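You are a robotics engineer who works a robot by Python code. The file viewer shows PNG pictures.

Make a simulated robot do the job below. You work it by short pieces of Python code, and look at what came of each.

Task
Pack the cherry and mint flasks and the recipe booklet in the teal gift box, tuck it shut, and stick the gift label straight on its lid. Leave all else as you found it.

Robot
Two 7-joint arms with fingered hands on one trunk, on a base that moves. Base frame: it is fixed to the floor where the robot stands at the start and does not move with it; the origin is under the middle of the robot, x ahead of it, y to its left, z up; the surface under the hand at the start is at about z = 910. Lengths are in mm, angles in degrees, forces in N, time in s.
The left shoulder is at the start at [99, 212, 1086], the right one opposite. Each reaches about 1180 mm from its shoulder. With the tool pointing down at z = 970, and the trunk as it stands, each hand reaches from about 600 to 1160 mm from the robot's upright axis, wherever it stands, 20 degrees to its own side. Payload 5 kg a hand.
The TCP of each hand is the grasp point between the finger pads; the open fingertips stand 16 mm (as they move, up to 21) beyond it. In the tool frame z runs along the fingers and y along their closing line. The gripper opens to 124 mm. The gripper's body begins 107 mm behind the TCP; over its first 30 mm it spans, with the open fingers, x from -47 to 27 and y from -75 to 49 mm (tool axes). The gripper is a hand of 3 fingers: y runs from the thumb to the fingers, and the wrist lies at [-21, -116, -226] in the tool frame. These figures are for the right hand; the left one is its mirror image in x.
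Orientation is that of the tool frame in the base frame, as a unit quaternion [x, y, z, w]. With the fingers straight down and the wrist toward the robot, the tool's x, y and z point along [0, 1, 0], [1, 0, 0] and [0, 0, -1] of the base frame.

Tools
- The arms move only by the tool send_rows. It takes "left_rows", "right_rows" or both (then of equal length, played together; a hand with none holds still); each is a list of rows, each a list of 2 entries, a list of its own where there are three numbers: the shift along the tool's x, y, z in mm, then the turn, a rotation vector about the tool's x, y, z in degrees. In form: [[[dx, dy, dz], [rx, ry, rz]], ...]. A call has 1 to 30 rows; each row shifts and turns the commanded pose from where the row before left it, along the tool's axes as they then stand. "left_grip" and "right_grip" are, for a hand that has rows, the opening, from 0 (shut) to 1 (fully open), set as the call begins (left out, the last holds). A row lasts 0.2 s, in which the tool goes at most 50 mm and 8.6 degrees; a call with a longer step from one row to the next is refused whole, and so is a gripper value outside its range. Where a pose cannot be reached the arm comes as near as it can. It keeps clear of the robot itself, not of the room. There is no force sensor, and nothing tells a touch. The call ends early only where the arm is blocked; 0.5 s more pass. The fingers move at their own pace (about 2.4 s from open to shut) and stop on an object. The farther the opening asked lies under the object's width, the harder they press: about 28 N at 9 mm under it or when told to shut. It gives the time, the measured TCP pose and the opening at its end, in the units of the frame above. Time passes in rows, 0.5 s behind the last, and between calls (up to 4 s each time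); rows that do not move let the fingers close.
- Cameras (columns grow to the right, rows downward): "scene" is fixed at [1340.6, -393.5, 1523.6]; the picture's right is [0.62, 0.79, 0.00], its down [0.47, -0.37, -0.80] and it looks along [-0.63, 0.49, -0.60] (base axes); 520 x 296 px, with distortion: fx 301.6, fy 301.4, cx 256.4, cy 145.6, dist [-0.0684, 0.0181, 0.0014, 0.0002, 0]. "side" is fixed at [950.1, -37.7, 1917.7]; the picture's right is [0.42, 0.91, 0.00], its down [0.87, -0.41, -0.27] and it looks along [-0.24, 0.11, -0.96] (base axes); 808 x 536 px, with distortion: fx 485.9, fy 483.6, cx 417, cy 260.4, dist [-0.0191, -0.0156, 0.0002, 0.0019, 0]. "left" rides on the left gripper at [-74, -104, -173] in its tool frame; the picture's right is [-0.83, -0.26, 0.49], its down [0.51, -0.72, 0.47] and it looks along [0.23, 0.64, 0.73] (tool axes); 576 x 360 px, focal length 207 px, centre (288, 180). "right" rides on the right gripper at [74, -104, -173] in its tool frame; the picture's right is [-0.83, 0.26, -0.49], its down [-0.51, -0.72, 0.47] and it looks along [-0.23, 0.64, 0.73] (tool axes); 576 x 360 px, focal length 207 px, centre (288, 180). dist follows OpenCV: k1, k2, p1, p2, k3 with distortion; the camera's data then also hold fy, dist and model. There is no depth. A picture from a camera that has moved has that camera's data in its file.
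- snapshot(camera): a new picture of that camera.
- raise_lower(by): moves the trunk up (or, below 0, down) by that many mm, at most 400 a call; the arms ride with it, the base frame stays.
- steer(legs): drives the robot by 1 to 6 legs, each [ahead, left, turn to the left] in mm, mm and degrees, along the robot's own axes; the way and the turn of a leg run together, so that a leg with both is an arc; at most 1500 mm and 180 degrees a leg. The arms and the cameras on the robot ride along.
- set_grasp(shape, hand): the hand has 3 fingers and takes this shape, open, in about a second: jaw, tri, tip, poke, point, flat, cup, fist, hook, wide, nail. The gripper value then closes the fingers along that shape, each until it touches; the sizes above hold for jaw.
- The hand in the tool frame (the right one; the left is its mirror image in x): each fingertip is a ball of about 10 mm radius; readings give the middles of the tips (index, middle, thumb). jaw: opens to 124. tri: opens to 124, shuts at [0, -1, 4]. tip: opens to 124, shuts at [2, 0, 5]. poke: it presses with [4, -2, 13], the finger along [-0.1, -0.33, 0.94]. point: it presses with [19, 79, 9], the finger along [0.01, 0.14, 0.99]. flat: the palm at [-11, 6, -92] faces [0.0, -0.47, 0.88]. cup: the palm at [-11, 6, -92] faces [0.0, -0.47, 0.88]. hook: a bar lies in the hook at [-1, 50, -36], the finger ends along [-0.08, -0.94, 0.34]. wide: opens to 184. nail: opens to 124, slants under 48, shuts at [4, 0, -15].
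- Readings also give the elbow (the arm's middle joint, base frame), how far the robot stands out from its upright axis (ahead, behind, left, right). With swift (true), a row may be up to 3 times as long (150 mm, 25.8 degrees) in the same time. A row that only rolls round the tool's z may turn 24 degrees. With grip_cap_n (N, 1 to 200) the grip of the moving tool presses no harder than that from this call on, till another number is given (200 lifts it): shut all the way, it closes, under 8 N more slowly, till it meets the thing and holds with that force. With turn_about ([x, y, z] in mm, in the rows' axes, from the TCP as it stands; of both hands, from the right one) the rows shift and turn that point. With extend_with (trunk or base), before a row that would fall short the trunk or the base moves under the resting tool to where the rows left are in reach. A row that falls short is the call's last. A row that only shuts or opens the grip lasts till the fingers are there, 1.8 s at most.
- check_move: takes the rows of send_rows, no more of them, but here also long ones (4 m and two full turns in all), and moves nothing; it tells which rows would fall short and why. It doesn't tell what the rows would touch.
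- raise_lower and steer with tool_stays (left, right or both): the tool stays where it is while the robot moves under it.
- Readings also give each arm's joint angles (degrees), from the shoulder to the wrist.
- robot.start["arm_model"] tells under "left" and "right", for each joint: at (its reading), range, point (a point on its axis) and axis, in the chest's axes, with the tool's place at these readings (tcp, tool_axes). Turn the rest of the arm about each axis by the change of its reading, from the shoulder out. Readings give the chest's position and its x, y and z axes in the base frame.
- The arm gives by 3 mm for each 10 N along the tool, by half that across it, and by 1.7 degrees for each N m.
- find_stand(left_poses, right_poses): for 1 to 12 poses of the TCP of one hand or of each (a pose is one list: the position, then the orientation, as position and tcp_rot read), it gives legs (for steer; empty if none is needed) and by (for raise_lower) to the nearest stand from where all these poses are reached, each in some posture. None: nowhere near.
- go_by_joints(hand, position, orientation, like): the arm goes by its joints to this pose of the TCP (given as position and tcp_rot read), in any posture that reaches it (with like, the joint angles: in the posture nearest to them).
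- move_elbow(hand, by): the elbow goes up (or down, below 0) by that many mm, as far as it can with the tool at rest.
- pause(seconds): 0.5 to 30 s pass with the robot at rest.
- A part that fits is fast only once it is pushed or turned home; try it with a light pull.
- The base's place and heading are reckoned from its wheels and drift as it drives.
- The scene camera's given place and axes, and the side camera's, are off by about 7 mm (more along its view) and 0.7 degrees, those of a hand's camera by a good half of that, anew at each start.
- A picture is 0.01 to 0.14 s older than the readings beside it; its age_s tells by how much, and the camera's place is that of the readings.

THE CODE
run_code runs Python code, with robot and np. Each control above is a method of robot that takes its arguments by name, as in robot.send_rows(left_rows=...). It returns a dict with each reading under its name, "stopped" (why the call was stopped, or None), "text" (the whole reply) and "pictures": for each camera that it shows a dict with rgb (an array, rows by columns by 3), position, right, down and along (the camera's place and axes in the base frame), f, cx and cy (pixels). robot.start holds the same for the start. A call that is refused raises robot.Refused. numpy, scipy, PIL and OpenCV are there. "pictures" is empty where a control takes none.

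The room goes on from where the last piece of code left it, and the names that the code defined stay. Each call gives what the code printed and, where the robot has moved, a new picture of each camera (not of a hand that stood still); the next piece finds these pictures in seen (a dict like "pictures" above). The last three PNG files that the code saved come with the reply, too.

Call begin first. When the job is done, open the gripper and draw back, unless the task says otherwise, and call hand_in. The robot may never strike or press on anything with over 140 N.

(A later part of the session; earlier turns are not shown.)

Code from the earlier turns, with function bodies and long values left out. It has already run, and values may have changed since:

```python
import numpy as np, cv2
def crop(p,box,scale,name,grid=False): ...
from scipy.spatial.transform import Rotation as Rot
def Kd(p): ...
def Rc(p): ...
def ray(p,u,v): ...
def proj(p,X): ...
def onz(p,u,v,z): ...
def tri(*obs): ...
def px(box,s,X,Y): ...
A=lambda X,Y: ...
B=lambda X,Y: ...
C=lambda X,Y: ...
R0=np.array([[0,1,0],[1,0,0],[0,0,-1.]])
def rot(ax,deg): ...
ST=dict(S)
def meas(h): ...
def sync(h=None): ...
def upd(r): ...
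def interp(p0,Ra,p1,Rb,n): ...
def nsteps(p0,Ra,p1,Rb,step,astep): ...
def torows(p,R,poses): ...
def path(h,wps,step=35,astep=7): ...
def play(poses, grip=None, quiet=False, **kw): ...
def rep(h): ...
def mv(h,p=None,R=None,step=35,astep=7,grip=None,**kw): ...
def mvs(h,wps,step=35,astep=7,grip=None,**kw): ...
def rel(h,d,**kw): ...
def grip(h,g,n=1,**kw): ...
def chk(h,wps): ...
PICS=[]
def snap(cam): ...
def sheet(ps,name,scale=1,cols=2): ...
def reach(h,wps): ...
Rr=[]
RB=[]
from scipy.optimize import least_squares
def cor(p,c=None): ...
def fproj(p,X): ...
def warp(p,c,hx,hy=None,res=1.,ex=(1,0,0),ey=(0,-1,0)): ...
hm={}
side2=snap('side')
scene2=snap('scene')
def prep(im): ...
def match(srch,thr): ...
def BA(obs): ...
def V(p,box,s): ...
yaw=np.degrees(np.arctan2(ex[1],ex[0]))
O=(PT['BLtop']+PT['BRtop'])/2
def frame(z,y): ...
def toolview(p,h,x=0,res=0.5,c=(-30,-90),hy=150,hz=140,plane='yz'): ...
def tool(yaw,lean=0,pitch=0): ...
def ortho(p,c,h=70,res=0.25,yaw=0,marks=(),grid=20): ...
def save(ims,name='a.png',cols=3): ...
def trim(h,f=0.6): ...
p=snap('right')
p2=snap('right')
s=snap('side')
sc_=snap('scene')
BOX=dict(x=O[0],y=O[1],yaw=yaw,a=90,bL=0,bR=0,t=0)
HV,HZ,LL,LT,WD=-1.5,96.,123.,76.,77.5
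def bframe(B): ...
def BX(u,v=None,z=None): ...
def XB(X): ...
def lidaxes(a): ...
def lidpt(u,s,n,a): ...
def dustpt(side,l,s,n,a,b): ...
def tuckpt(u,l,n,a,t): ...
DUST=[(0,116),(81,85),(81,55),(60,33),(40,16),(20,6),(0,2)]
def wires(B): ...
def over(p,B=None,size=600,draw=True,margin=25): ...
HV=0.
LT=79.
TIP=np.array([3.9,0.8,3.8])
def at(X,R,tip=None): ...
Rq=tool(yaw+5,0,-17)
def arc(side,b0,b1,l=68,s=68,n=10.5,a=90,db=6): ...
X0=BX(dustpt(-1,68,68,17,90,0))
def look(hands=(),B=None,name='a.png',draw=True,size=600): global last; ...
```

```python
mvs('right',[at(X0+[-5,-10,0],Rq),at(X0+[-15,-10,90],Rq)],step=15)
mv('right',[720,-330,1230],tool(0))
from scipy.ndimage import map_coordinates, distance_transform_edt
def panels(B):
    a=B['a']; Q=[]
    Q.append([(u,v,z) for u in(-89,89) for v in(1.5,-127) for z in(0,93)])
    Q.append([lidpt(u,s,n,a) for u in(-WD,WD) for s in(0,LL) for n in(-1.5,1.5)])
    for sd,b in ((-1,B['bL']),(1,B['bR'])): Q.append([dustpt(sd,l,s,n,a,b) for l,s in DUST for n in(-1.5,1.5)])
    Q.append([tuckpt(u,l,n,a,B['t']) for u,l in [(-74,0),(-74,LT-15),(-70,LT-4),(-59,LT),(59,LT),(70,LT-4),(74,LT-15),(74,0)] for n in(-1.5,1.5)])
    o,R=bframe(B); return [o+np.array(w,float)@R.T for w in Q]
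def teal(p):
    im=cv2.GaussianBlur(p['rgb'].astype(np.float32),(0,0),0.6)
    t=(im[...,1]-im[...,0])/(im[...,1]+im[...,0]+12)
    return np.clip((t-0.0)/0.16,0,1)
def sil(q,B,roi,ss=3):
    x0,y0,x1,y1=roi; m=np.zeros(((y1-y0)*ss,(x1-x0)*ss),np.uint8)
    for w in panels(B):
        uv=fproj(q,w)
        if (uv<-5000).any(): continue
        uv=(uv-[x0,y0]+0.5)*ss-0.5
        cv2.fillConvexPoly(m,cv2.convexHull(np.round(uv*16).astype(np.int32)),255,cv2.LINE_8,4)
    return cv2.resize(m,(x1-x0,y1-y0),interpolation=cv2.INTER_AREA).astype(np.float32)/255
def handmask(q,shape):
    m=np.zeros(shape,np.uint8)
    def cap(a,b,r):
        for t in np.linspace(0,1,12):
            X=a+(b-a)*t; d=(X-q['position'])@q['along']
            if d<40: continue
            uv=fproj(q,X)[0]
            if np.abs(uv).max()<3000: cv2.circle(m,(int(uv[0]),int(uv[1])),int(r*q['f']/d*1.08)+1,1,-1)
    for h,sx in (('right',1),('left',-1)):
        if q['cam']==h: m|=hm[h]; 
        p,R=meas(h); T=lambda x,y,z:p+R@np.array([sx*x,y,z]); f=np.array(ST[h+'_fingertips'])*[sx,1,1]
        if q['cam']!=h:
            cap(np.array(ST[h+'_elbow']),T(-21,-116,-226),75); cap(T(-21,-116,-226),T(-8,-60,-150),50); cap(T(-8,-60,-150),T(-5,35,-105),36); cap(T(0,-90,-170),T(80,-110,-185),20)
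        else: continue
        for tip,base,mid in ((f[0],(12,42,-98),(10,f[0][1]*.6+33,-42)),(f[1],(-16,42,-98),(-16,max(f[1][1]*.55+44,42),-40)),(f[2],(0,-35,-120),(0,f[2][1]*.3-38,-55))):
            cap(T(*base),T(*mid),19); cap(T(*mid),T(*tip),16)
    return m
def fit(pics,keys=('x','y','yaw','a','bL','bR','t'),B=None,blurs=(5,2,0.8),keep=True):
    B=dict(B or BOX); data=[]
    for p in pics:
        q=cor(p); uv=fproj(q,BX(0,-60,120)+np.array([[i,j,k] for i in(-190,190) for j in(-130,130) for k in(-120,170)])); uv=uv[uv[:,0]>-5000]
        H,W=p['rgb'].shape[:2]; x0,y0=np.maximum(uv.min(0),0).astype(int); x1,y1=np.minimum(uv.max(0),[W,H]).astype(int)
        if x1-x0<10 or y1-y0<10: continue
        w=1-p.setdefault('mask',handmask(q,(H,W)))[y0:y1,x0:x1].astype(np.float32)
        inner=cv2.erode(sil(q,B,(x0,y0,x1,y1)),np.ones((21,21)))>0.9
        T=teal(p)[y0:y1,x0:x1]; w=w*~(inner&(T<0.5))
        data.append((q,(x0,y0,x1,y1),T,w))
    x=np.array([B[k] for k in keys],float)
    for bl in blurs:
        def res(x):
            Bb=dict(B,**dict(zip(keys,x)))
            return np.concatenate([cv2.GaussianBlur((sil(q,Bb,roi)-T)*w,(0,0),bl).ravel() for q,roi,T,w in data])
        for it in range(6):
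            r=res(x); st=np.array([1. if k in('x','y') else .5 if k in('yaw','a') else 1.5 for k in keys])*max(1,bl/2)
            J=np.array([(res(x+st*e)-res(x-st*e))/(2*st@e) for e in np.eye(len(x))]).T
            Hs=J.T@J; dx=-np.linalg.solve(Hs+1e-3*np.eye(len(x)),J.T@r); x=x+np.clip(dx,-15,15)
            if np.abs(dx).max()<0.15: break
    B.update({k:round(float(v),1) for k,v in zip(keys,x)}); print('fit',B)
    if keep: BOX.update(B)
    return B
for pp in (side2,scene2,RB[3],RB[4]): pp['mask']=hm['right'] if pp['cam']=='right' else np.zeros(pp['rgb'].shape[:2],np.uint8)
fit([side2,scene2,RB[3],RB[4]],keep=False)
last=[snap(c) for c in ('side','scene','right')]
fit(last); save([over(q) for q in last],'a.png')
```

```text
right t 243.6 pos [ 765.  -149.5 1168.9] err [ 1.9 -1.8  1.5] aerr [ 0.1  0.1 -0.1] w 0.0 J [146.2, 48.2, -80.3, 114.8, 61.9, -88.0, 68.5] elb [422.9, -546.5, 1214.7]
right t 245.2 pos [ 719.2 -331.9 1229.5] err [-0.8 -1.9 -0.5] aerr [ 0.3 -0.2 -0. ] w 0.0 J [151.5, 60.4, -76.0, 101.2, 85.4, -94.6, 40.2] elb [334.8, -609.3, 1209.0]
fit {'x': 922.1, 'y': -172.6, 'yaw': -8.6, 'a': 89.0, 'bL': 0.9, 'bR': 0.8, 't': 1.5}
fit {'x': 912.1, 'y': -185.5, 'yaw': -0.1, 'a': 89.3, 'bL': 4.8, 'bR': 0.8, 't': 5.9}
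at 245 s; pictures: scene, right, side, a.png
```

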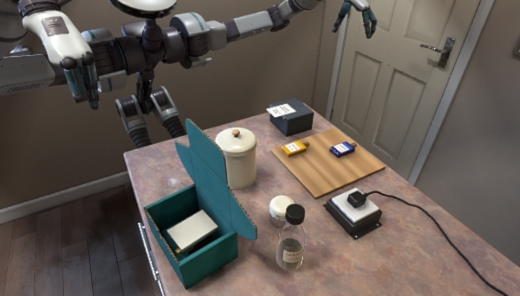

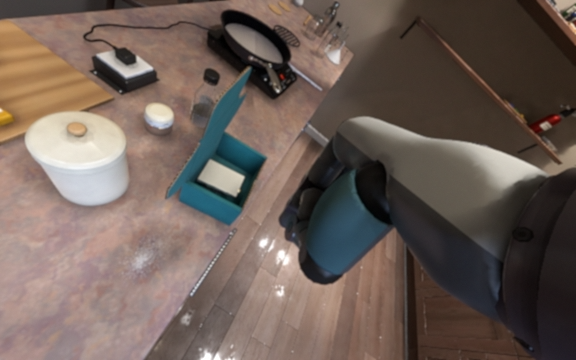

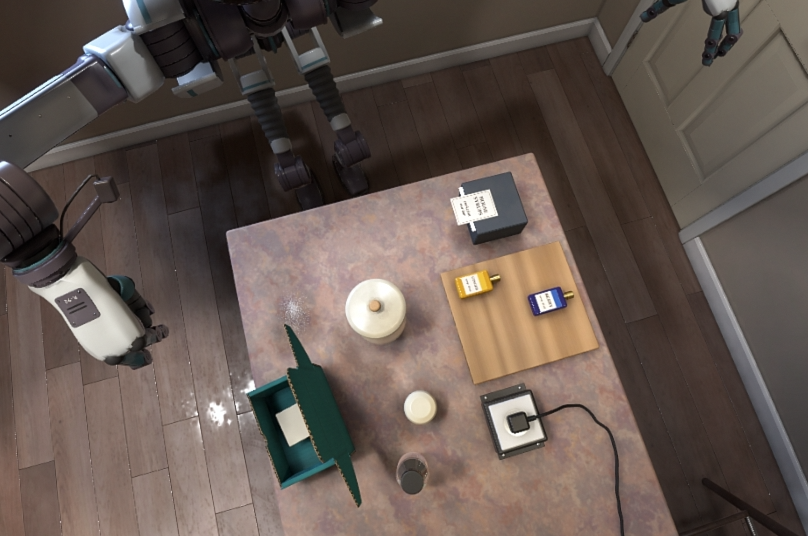

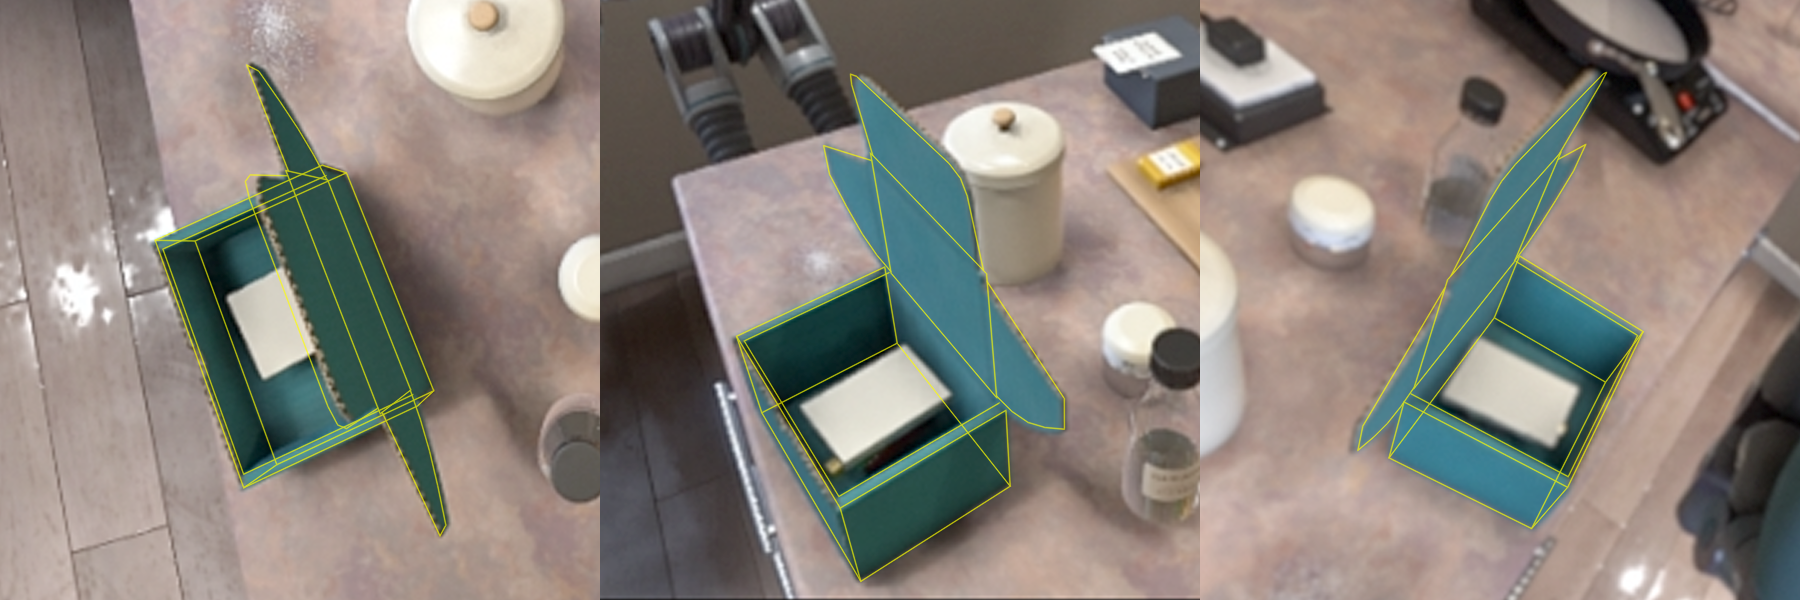

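```python
def floormap(ps,name):
    ims=[]
    for p in ps:
        im,ok=warp(cor(p),(600,-700,0),1500,1300,5.)
        im=(255*(im/255.)**0.6).astype(np.uint8); im[~ok]=0
        for x in range(-500,2101,500):
            X=int((x-600+1500)/5); cv2.line(im,(X,0),(X,520),(255,255,0),1); cv2.putText(im,str(x),(X,12),0,0.4,(255,255,0))
        for y in range(-2000,601,500):
            Y=int((-700+1300-y)/5); cv2.line(im,(0,Y),(600,Y),(255,255,0),1); cv2.putText(im,str(y),(0,Y),0,0.4,(255,255,0))
        ims.append(im)
    save(ims,name)
upd(robot.set_grasp(shape='jaw',hand='right'))
F=[]
for pos,R in [([650,-520,1200],tool(-60)),([450,-650,1200],tool(-100))]:
    if reach('right',[(pos,R)]): mv('right',pos,R); F.append(snap('right'))
floormap([side2,RB[5],RB[3],RB[0]]+F,'a.png'); sheet(F,'b.png',1.5)
```

```text
right t 249.1 pos [ 650.1 -522.5 1197.4] err [ 0.1 -2.5 -2.6] aerr [ 0.1 -0.4 -0.2] w 121.8 J [169.2, 70.2, -99.6, 104.4, 71.8, -115.2, 80.3] elb [245.2, -650.2, 1216.6]
right hand would fall short: row 1 (row 1: joint 1, 6 at its end (1 is at the shoulder); short by 239.0 mm and 40.0 degrees; another posture of the arm reaches the last pose; with extend_with the robot looks for a place from which the rows are in reach)
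right fingertips at the last pose, as now bent (base frame): [[445.0, -722.0, 1195.0], [421.0, -718.0, 1194.0], [462.0, -580.0, 1197.0]]
at 249 s; pictures: scene, right, side, a.png, b.png
```

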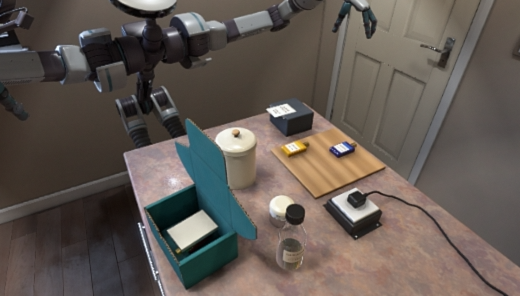

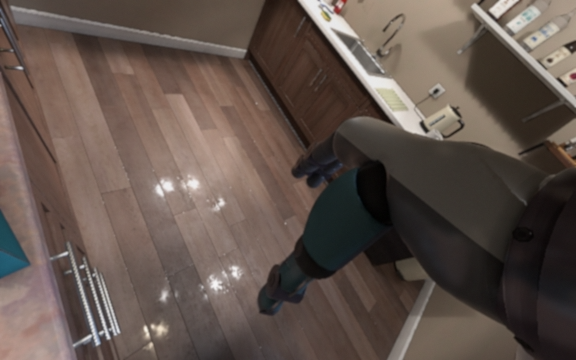

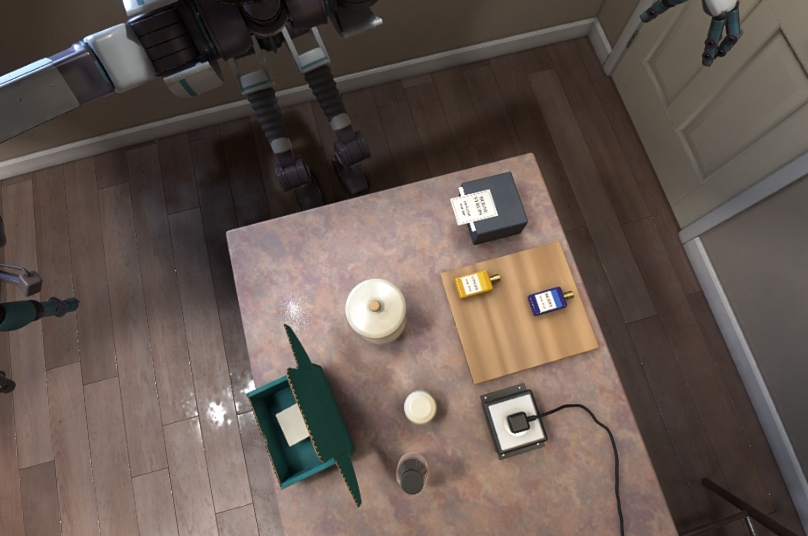

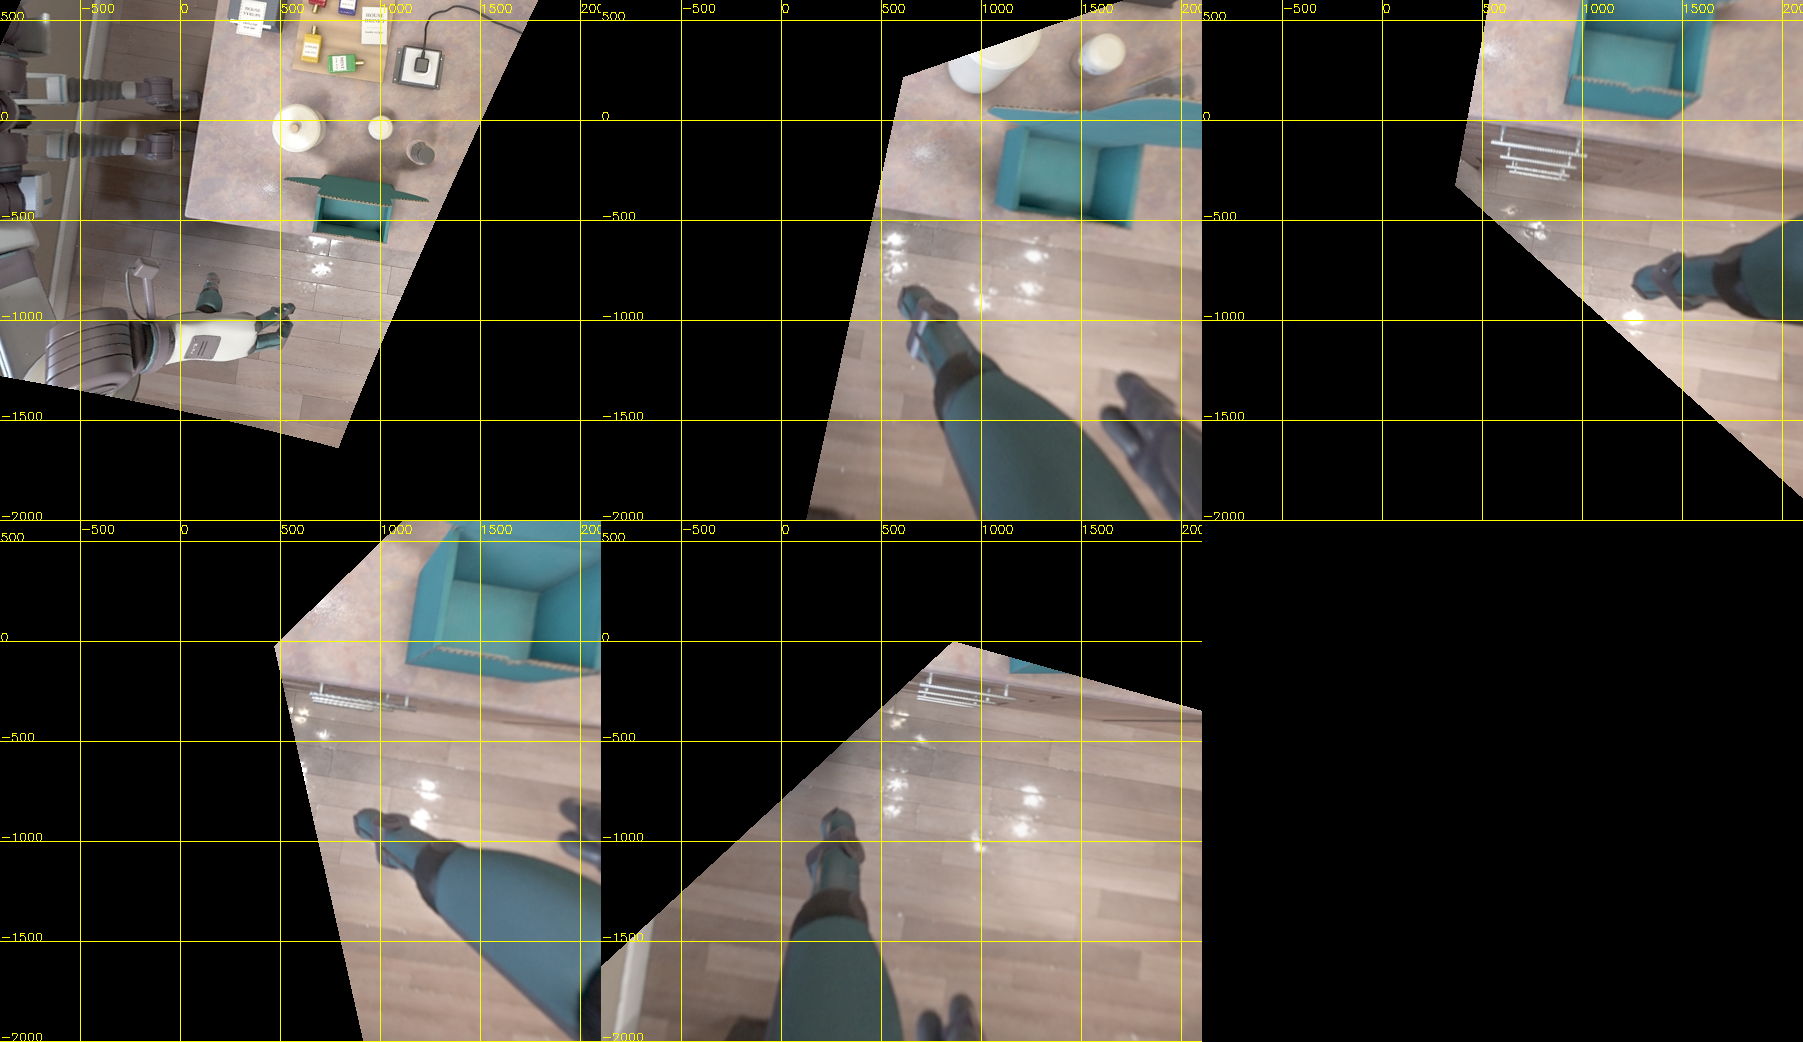

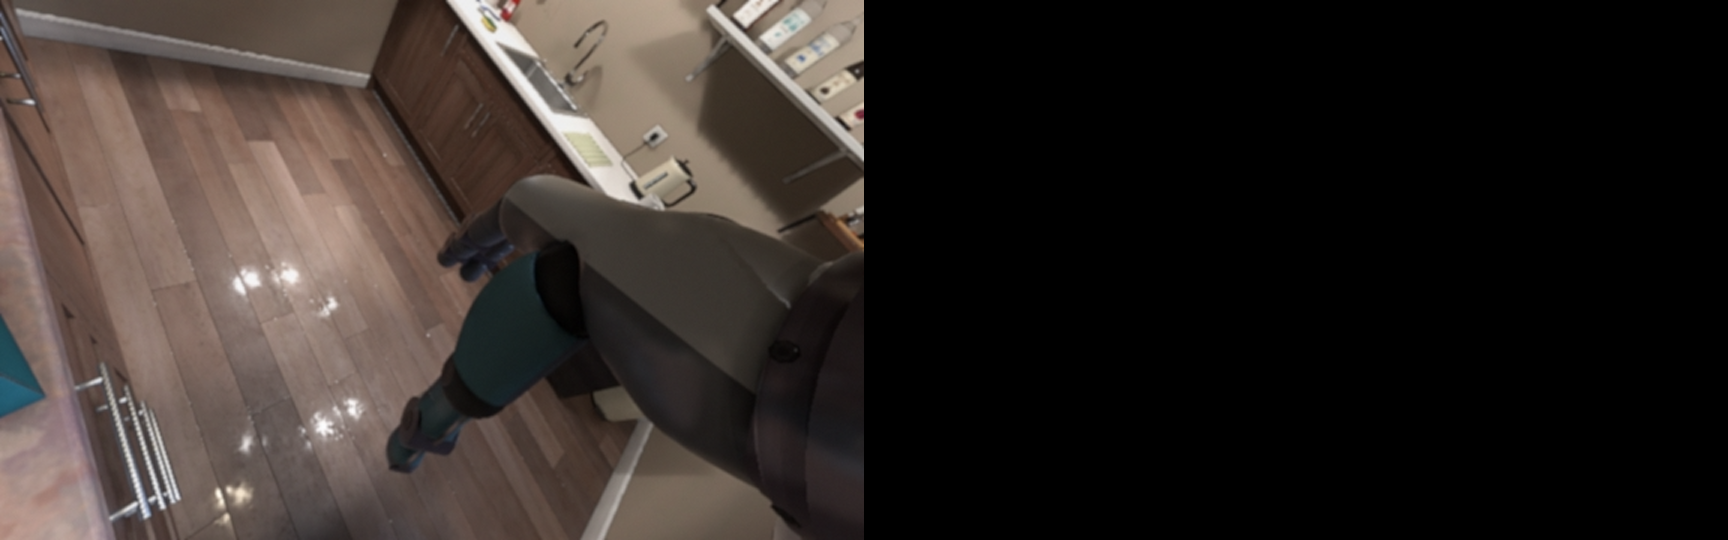

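```python
play({'left':path('left',[([560,600,1330],tool(20)),([680,260,1330],R0)]),'right':path('right',[([680,-400,1330],tool(-20)),([680,-260,1330],R0)])})
print(ST['stands out'],ST['robot x, y, heading'],ST['chest position'])
r=upd(robot.steer(legs=[[0,-1000,0]])); print(ST['robot x, y, heading'])
```

```text
left t 253.9 pos [ 678.   259.  1328.7] err [-2.  -1.  -1.3] aerr [ 0.2  0.1 -0.2] w 123.6 J [155.5, 50.0, -67.5, 96.9, 86.9, -107.1, 45.4] elb [381.6, 557.2, 1262.9]
right t 253.9 pos [ 680.7 -263.6 1330.1] err [ 0.7 -3.6  0.1] aerr [-0.   0.2 -0.6] w 121.8 J [161.8, 51.4, -76.5, 96.5, 90.4, -102.8, 45.4] elb [358.3, -562.1, 1279.9]
[777.0, 297.0, 649.0, 652.0] [1.5, -0.9, -0.1] [82.7, 0.0, 1096.2]
[1.1, -1014.9, 0.9]
at 263 s; pictures: scene, right, left, side
```

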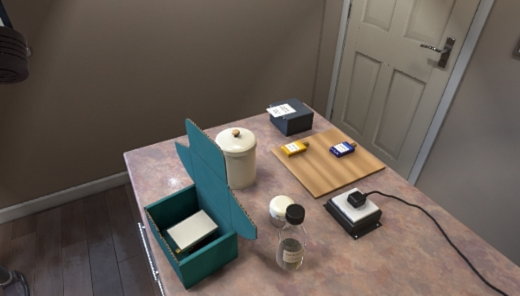

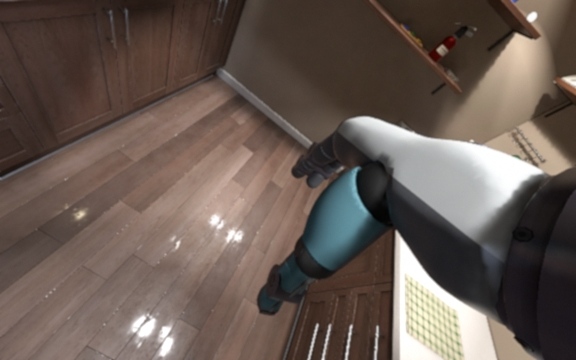

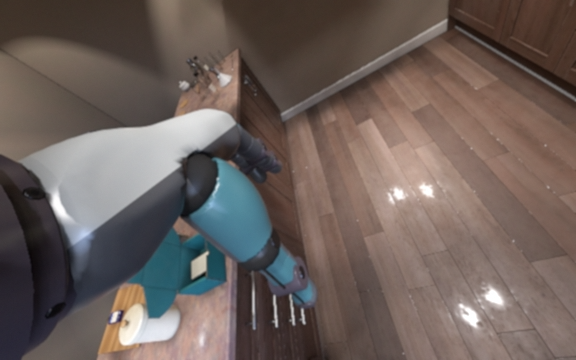

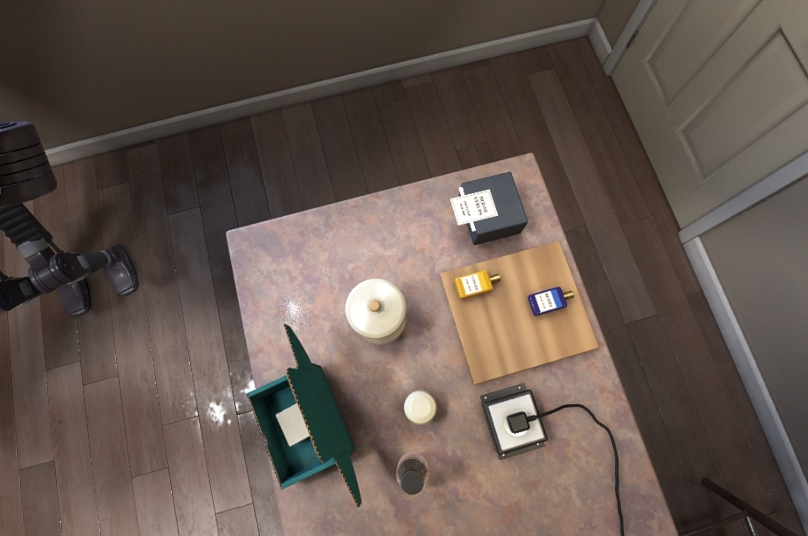

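```python
r=upd(robot.steer(legs=[[780,-40,0]])); print(ST['robot x, y, heading'])
r=upd(robot.steer(legs=[[0,0,81-ST['robot x, y, heading'][2]]])); print(ST['robot x, y, heading'])
def goto(x,y,h=None):
    rx,ry,rh=ST['robot x, y, heading']; d=rot('z',-rh)@np.array([x-rx,y-ry,0])
    r=upd(robot.steer(legs=[[d[0],d[1],0 if h is None else h-rh]])); print(ST['robot x, y, heading']); return r
goto(785,-1005); sync()
print(ST['left_position'],ST['right_position'])
```

```text
[785.3, -1050.9, 2.1]
[784.5, -1045.0, 82.5]
[786.0, -1007.5, 82.4]
[616.9, -298.5, 1328.5] [1135.3, -365.0, 1329.6]
at 273 s; pictures: scene, right, left, side
```

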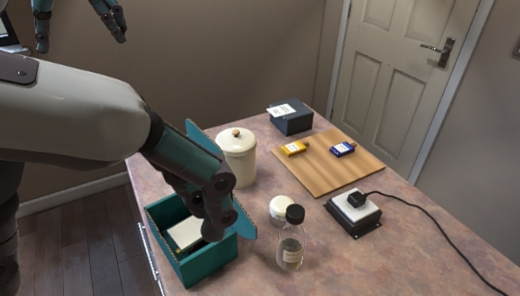

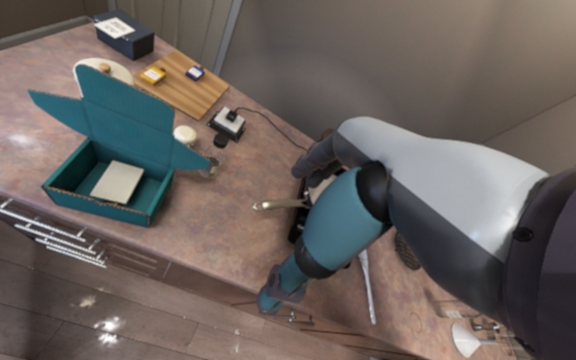

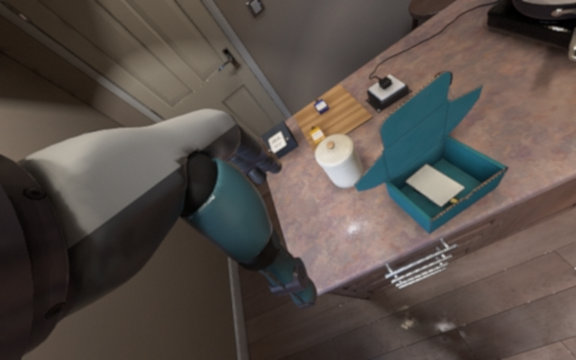

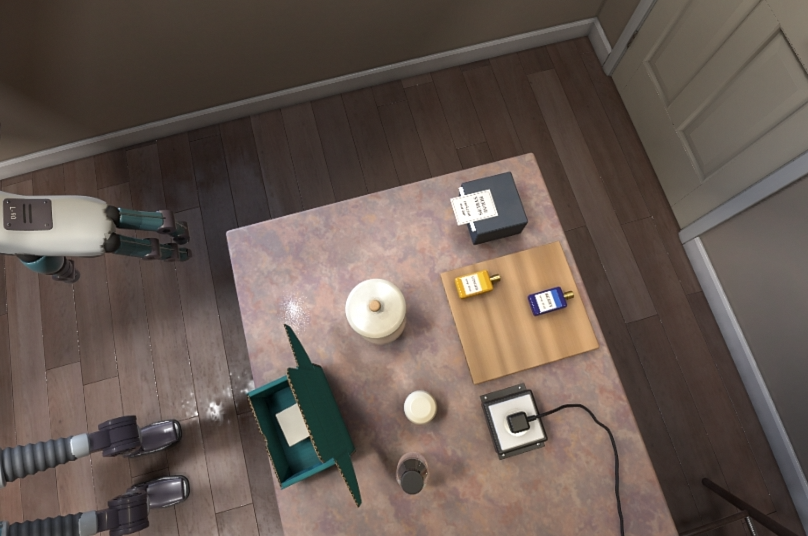

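```python
DR=dict(d=np.zeros(3),th=0.); C0=np.array([900,-200,0.])
def W(p): return rot('z',DR['th'])@(np.array(p,float)-C0)+C0+DR['d']
def WR(R): return rot('z',DR['th'])@R
def Winv(p,R): return rot('z',-DR['th'])@(np.array(p,float)-C0-DR['d'])+C0, rot('z',-DR['th'])@R
def meas(h): return W(ST[h+'_position']),WR(Rot.from_quat(ST[h+'_tcp_rot']).as_matrix())
def fixp(p):
    if p['cam'] in('left','right'):
        p.setdefault('raw',{k:np.array(p[k]) for k in('position','right','down','along')})
        p['position']=W(p['raw']['position'])
        for k in('right','down','along'): p[k]=WR(p['raw'][k])
    return p
def snap(cam):
    r=robot.snapshot(camera=cam); p=r['pictures'][cam]; p['cam']=cam; fixp(p); p['mask']=handmask(cor(p),p['rgb'].shape[:2]); PICS.append(p); return p
HD=81.
NEW=[]
for pl,pr,yl,yr in [([620,-230,1150],[1130,-380,1180],HD,HD+10),([640,-60,1130],[1100,-330,1260],HD+10,HD+20),([560,-150,1080],[1180,-330,1150],HD-15,HD)]:
    if reach('left',[(pl,tool(yl))]) and reach('right',[(pr,tool(yr))]):
        play({'left':path('left',[(pl,tool(yl))]),'right':path('right',[(pr,tool(yr))])})
        upd(robot.pause(seconds=0.5)); NEW+=[snap('left'),snap('right')]
sheet(NEW,'a.png')
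```

```text
left t 275.1 pos [ 619.8 -232.6 1150. ] err [-0.2 -2.6  0. ] aerr [-0.   0.  -0.2] w 123.7 J [139.8, 56.7, -71.3, 106.4, 78.5, -91.8, 46.2] elb [245.4, -552.4, 1168.9]
right t 275.1 pos [1131.4 -381.9 1179.9] err [ 1.4 -1.9 -0.1] aerr [-0.   0.1  0.1] w 121.8 J [150.9, 62.5, -77.9, 114.2, 89.0, -89.6, 44.2] elb [1440.1, -765.4, 1207.0]
left t 277.6 pos [ 640.8  -60.2 1128.3] err [ 0.8 -0.2 -1.7] aerr [ 0.1 -0.1 -0.2] w 123.7 J [137.1, 41.7, -75.3, 79.8, 67.9, -87.0, 43.8] elb [345.1, -478.2, 1177.9]
right t 277.6 pos [1101.4 -331.7 1259.6] err [ 1.4 -1.7 -0.4] aerr [ 0.2 -0.1 -0.1] w 121.8 J [152.0, 52.8, -74.5, 100.0, 93.2, -90.9, 31.7] elb [1404.3, -706.5, 1240.6]
left t 280.0 pos [ 557.7 -152.2 1078.6] err [-2.3 -2.2 -1.4] aerr [-0.2  0.3  0.1] w 123.7 J [129.1, 59.0, -68.3, 95.1, 81.5, -79.5, 19.1] elb [230.6, -557.3, 1122.8]
right t 280.0 pos [1180.4 -331.3 1152. ] err [ 0.4 -1.3  2. ] aerr [0.2 0.1 0.1] w 121.8 J [145.4, 62.0, -77.6, 109.2, 80.7, -90.2, 47.6] elb [1439.6, -752.5, 1185.9]
at 281 s; pictures: scene, right, left, side, a.png
```

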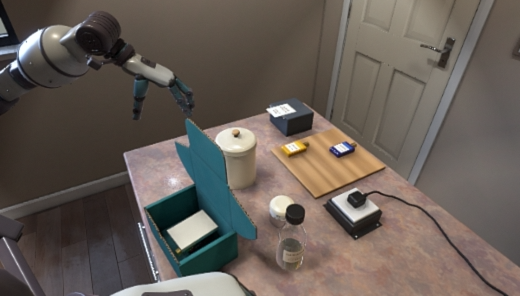

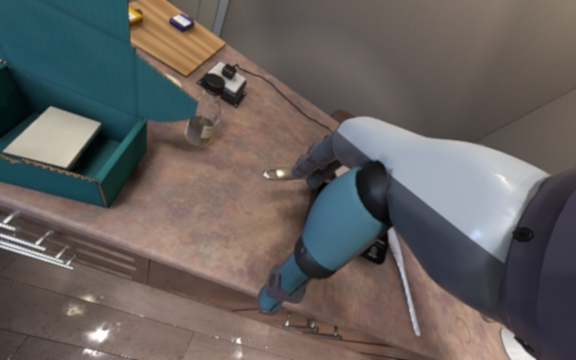

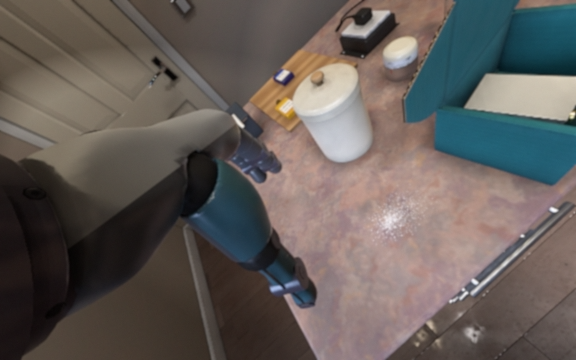

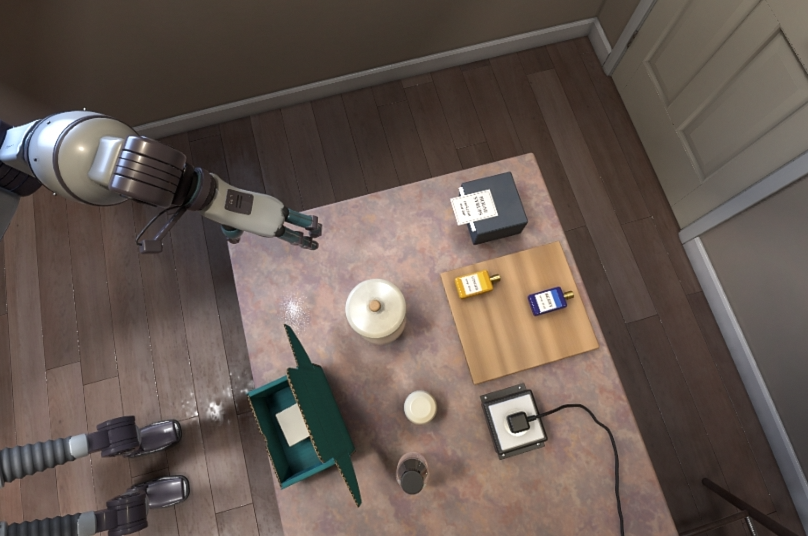

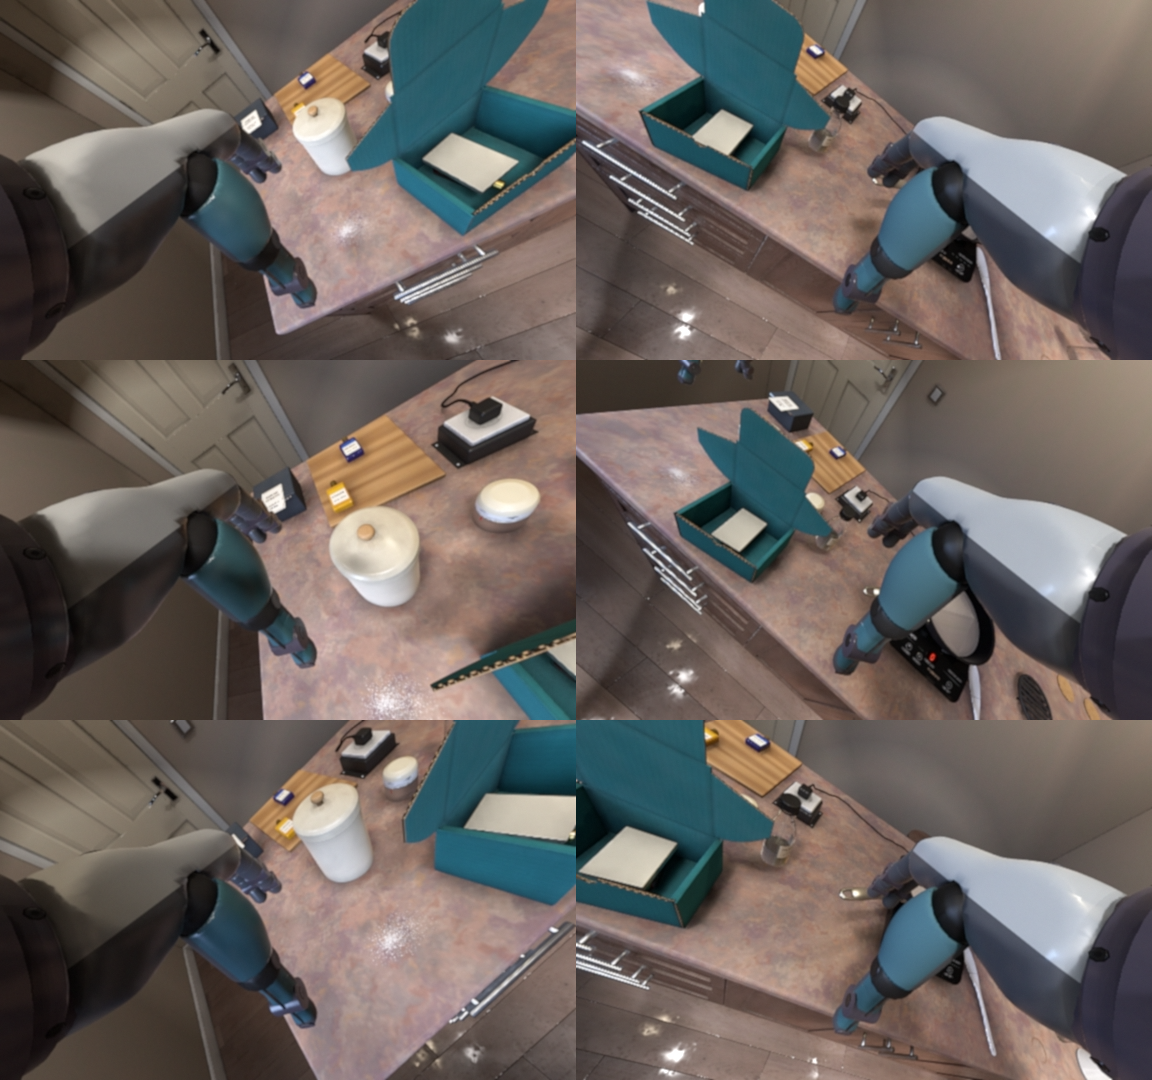

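```python
def drift(ps,srch=40,thr=0.6,h=32,refs=None):
    refs=refs or [side2]+RB[:2]+Rr[:1]
    D=[]
    for k,p in enumerate(ps):
        q=cor(fixp(p))
        for x in range(540,1260,45):
            for y in range(-290,200,45):
                X=np.array([x,y,910.]); im,ok=warp(q,X,h+srch)
                if ok.mean()<0.9: continue
                cs=fproj(q,X+np.array([[0,0,0],[h,h,0],[h,-h,0],[-h,h,0],[-h,-h,0]]))
                if hm[p['cam']][np.clip(cs[:,1].astype(int),0,359),np.clip(cs[:,0].astype(int),0,575)].any(): continue
                if np.linalg.svd(np.array([cs[1]-cs[3],cs[1]-cs[2]])/(2*h))[1][-1]<0.25: continue
                g=prep(im); best=(thr,None)
                for rf in refs:
                    T,ok=warp(cor(rf),X,h+12)
                    if not ok.all() or T.std((0,1)).max()>22 or T[...,0].mean()<T[...,1].mean()+8: continue
                    m=cv2.matchTemplate(g,prep(T)[12:-12,12:-12],cv2.TM_CCOEFF_NORMED); _,mx,_,(a,b)=cv2.minMaxLoc(m)
                    if mx>best[0] and 0<a<2*srch and 0<b<2*srch:
                        da=(m[b,a+1]-m[b,a-1])/2/(2*mx-m[b,a+1]-m[b,a-1]); db=(m[b+1,a]-m[b-1,a])/2/(2*mx-m[b+1,a]-m[b-1,a])
                        best=(mx,(a+da-srch,-(b+db-srch)))
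                if best[1]: D.append((k,x,y,*best[1]))
    D=np.array(D); seen_=D[:,1:3]+D[:,3:5]
    f=lambda v:((seen_-C0[:2])@rot('z',v[2])[:2,:2].T+C0[:2]+v[:2]-D[:,1:3]).ravel()
    s=least_squares(f,np.r_[-np.median(D[:,3:5],0),0],loss='cauchy',f_scale=1.5); r=s.fun.reshape(-1,2)
    print('n',len(D),'sol',np.round(s.x,2).tolist(),'med',np.median(np.abs(r)))
    for k in range(len(ps)):
        if (D[:,0]==k).any(): print(k,ps[k]['cam'],(D[:,0]==k).sum(),np.median(r[D[:,0]==k],0))
    DR['d']=rot('z',s.x[2])@DR['d']+np.r_[s.x[:2],0]; DR['th']+=s.x[2]; print(DR)
    for p in ps: fixp(p)
    sync()
drift(NEW); drift(NEW,srch=8)
last=[snap('side')]+[NEW[0],NEW[1],NEW[3],NEW[4],NEW[5]]
for p in NEW: p['mask']=hm[p['cam']]
BOX['t']=0
fit(last,keys=('x','y','yaw','a','bL','bR')); save([over(q) for q in last],'a.png')
```

```text
n 62 sol [36.77, -17.45, -2.19] med 0.6530859182626187
0 left 13 [1.7 1.2]
1 right 8 [-0.5  2. ]
2 left 4 [5.8 2.9]
3 right 17 [-0.4 -0.5]
4 left 13 [-0.  -0.2]
5 right 7 [ 0.  -0.7]
{'d': array([ 36.8, -17.4,   0. ]), 'th': np.float64(-2.1923560636234227)}
n 104 sol [0.21, -0.07, 0.01] med 0.6793024478852203
0 left 16 [1.5 1.4]
1 right 17 [-0.5  2. ]
2 left 14 [1.9 0.4]
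3 right 26 [-0.5 -0.6]
4 left 19 [ 0.1 -0.3]
5 right 12 [-0.2 -0.7]
{'d': array([ 37. , -17.5,   0. ]), 'th': np.float64(-2.1808663293737967)}
fit {'x': 913.0, 'y': -185.9, 'yaw': 0.5, 'a': 87.2, 'bL': 1.5, 'bR': -1.2, 't': 0}
at 281 s; pictures: a.png
```

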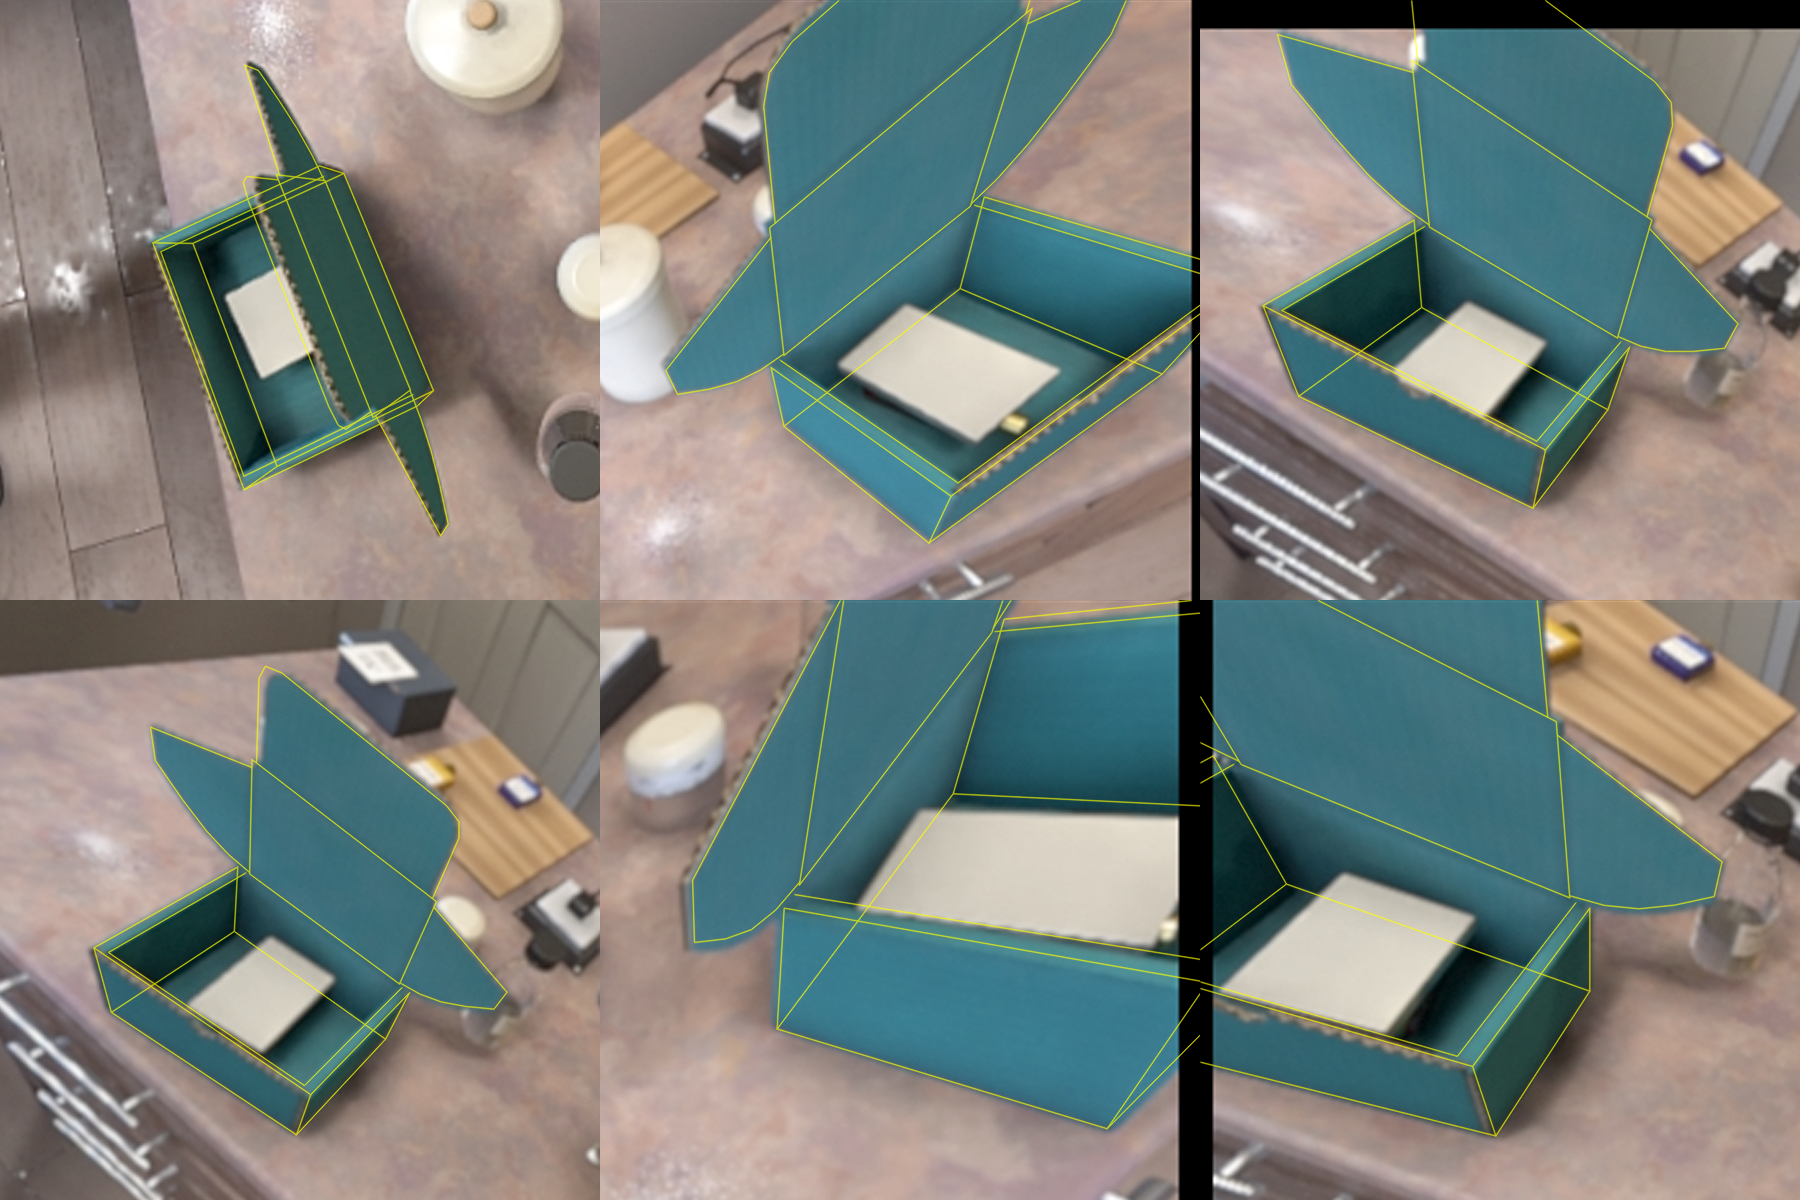

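```python
BOX.update(H=92.,D=127.,HZ=96.,HV=0.,LL=123.,LT=79.)
def useB(B):
    global HV,HZ,LL,LT
    HV,HZ,LL,LT=B['HV'],B['HZ'],B['LL'],B['LT']
def panels(B,cam):
    useB(B); a=B['a']; o,R=bframe(B); c=R.T@(cam-o)
    Q=[[(u,v,z) for u in(-89,89) for v in(HV+1.5,-B['D']) for z in(0,B['H'])]]
    def face(f,pts):
        p0=f(*pts[0],0); n=1.5*np.sign((c-p0)@(f(*pts[0],1)-p0)); Q.append([f(*q,n) for q in pts])
    face(lambda u,s,n:lidpt(u,s,n,a),[(u,s) for u in(-WD,WD) for s in(-3,LL)])
    for sd,b in ((-1,B['bL']),(1,B['bR'])): face(lambda l,s,n:dustpt(sd,l,s,n,a,b),DUST)
    face(lambda u,l,n:tuckpt(u,l,n,a,B['t']),[(-74,0),(-74,LT-15),(-70,LT-4),(-59,LT),(59,LT),(70,LT-4),(74,LT-15),(74,0)])
    return [o+np.array(w,float)@R.T for w in Q]
def sil(q,B,roi,ss=3):
    x0,y0,x1,y1=roi; m=np.zeros(((y1-y0)*ss,(x1-x0)*ss),np.uint8)
    for w in panels(B,q['position']):
        uv=fproj(q,w)
        if (uv<-5000).any(): continue
        uv=(uv-[x0,y0]+0.5)*ss-0.5
        cv2.fillConvexPoly(m,cv2.convexHull(np.round(uv*16).astype(np.int32)),255,cv2.LINE_8,4)
    return cv2.resize(m,(x1-x0,y1-y0),interpolation=cv2.INTER_AREA).astype(np.float32)/255
def teal(p):
    im=cv2.GaussianBlur(p['rgb'].astype(np.float32),(0,0),0.5)
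    d=im[...,1]-im[...,0]
    hi=cv2.dilate(d,np.ones((7,7))); lo=cv2.erode(d,np.ones((7,7)))
    hi=np.maximum(hi,14); lo=np.minimum(lo,-4)
    t=np.clip((d-lo)/(hi-lo)*2-0.5,0,1); t[cv2.erode(d,np.ones((3,3)))>12]=1; t[cv2.dilate(d,np.ones((5,5)))<6]=0
    return t
def wires(B):
    useB(B); a=B['a']; W_=[]; H=B['H']; D=B['D']
    W_.append([(-89,0,H),(-89,-D,H),(89,-D,H),(89,0,H)]); W_.append([(-81,0,H),(-81,-D+3,H),(81,-D+3,H),(81,0,H)])
    W_.append([(-89,0,0),(-89,-D,0),(89,-D,0),(89,0,0),(-89,0,0)])
    for u in (-89,89):
        for v in (0,-D): W_.append([(u,v,0),(u,v,H)])
    W_.append([lidpt(*q,0,a) for q in [(-WD,0),(-WD,LL),(WD,LL),(WD,0),(-WD,0)]])
    for sd,b in ((-1,B['bL']),(1,B['bR'])): W_.append([dustpt(sd,l,s,0,a,b) for l,s in DUST])
    W_.append([tuckpt(u,l,0,a,B['t']) for u,l in [(-74,0),(-74,LT-15),(-70,LT-4),(-59,LT),(59,LT),(70,LT-4),(74,LT-15),(74,0)]])
    o,R=bframe(B); return [o+np.array(w,float)@R.T for w in W_]
RB[5]['mask']=RB[0]['mask']=RB[1]['mask']=RB[2]['mask']=hm['right']
B0=fit([side2,scene2]+RB,keys=('x','y','yaw','a','bL','bR','t','H','D','HZ','LT','LL'),B=dict(BOX,x=921,y=-174,yaw=-9.2,a=90,bL=0,bR=0),keep=False,blurs=(2,0.8))
B1=fit(last,keys=('x','y','yaw','a','bL','bR','t','H','D','HZ','LT','LL'),keep=False,blurs=(2,0.8))
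save([over(q,B1) for q in last],'a.png')
```

```text
fit {'x': 921.7, 'y': -173.8, 'yaw': -8.6, 'a': 90.6, 'bL': 0.1, 'bR': 0.5, 't': 2.2, 'H': 93.9, 'D': 125.2, 'HZ': 96.1, 'HV': 0.0, 'LL': 123.4, 'LT': 78.0}
fit {'x': 913.0, 'y': -186.3, 'yaw': 0.5, 'a': 88.8, 'bL': 1.3, 'bR': -0.3, 't': 2.0, 'H': 92.9, 'D': 126.7, 'HZ': 96.0, 'HV': 0.0, 'LL': 123.6, 'LT': 79.2}
at 281 s; pictures: a.png
```

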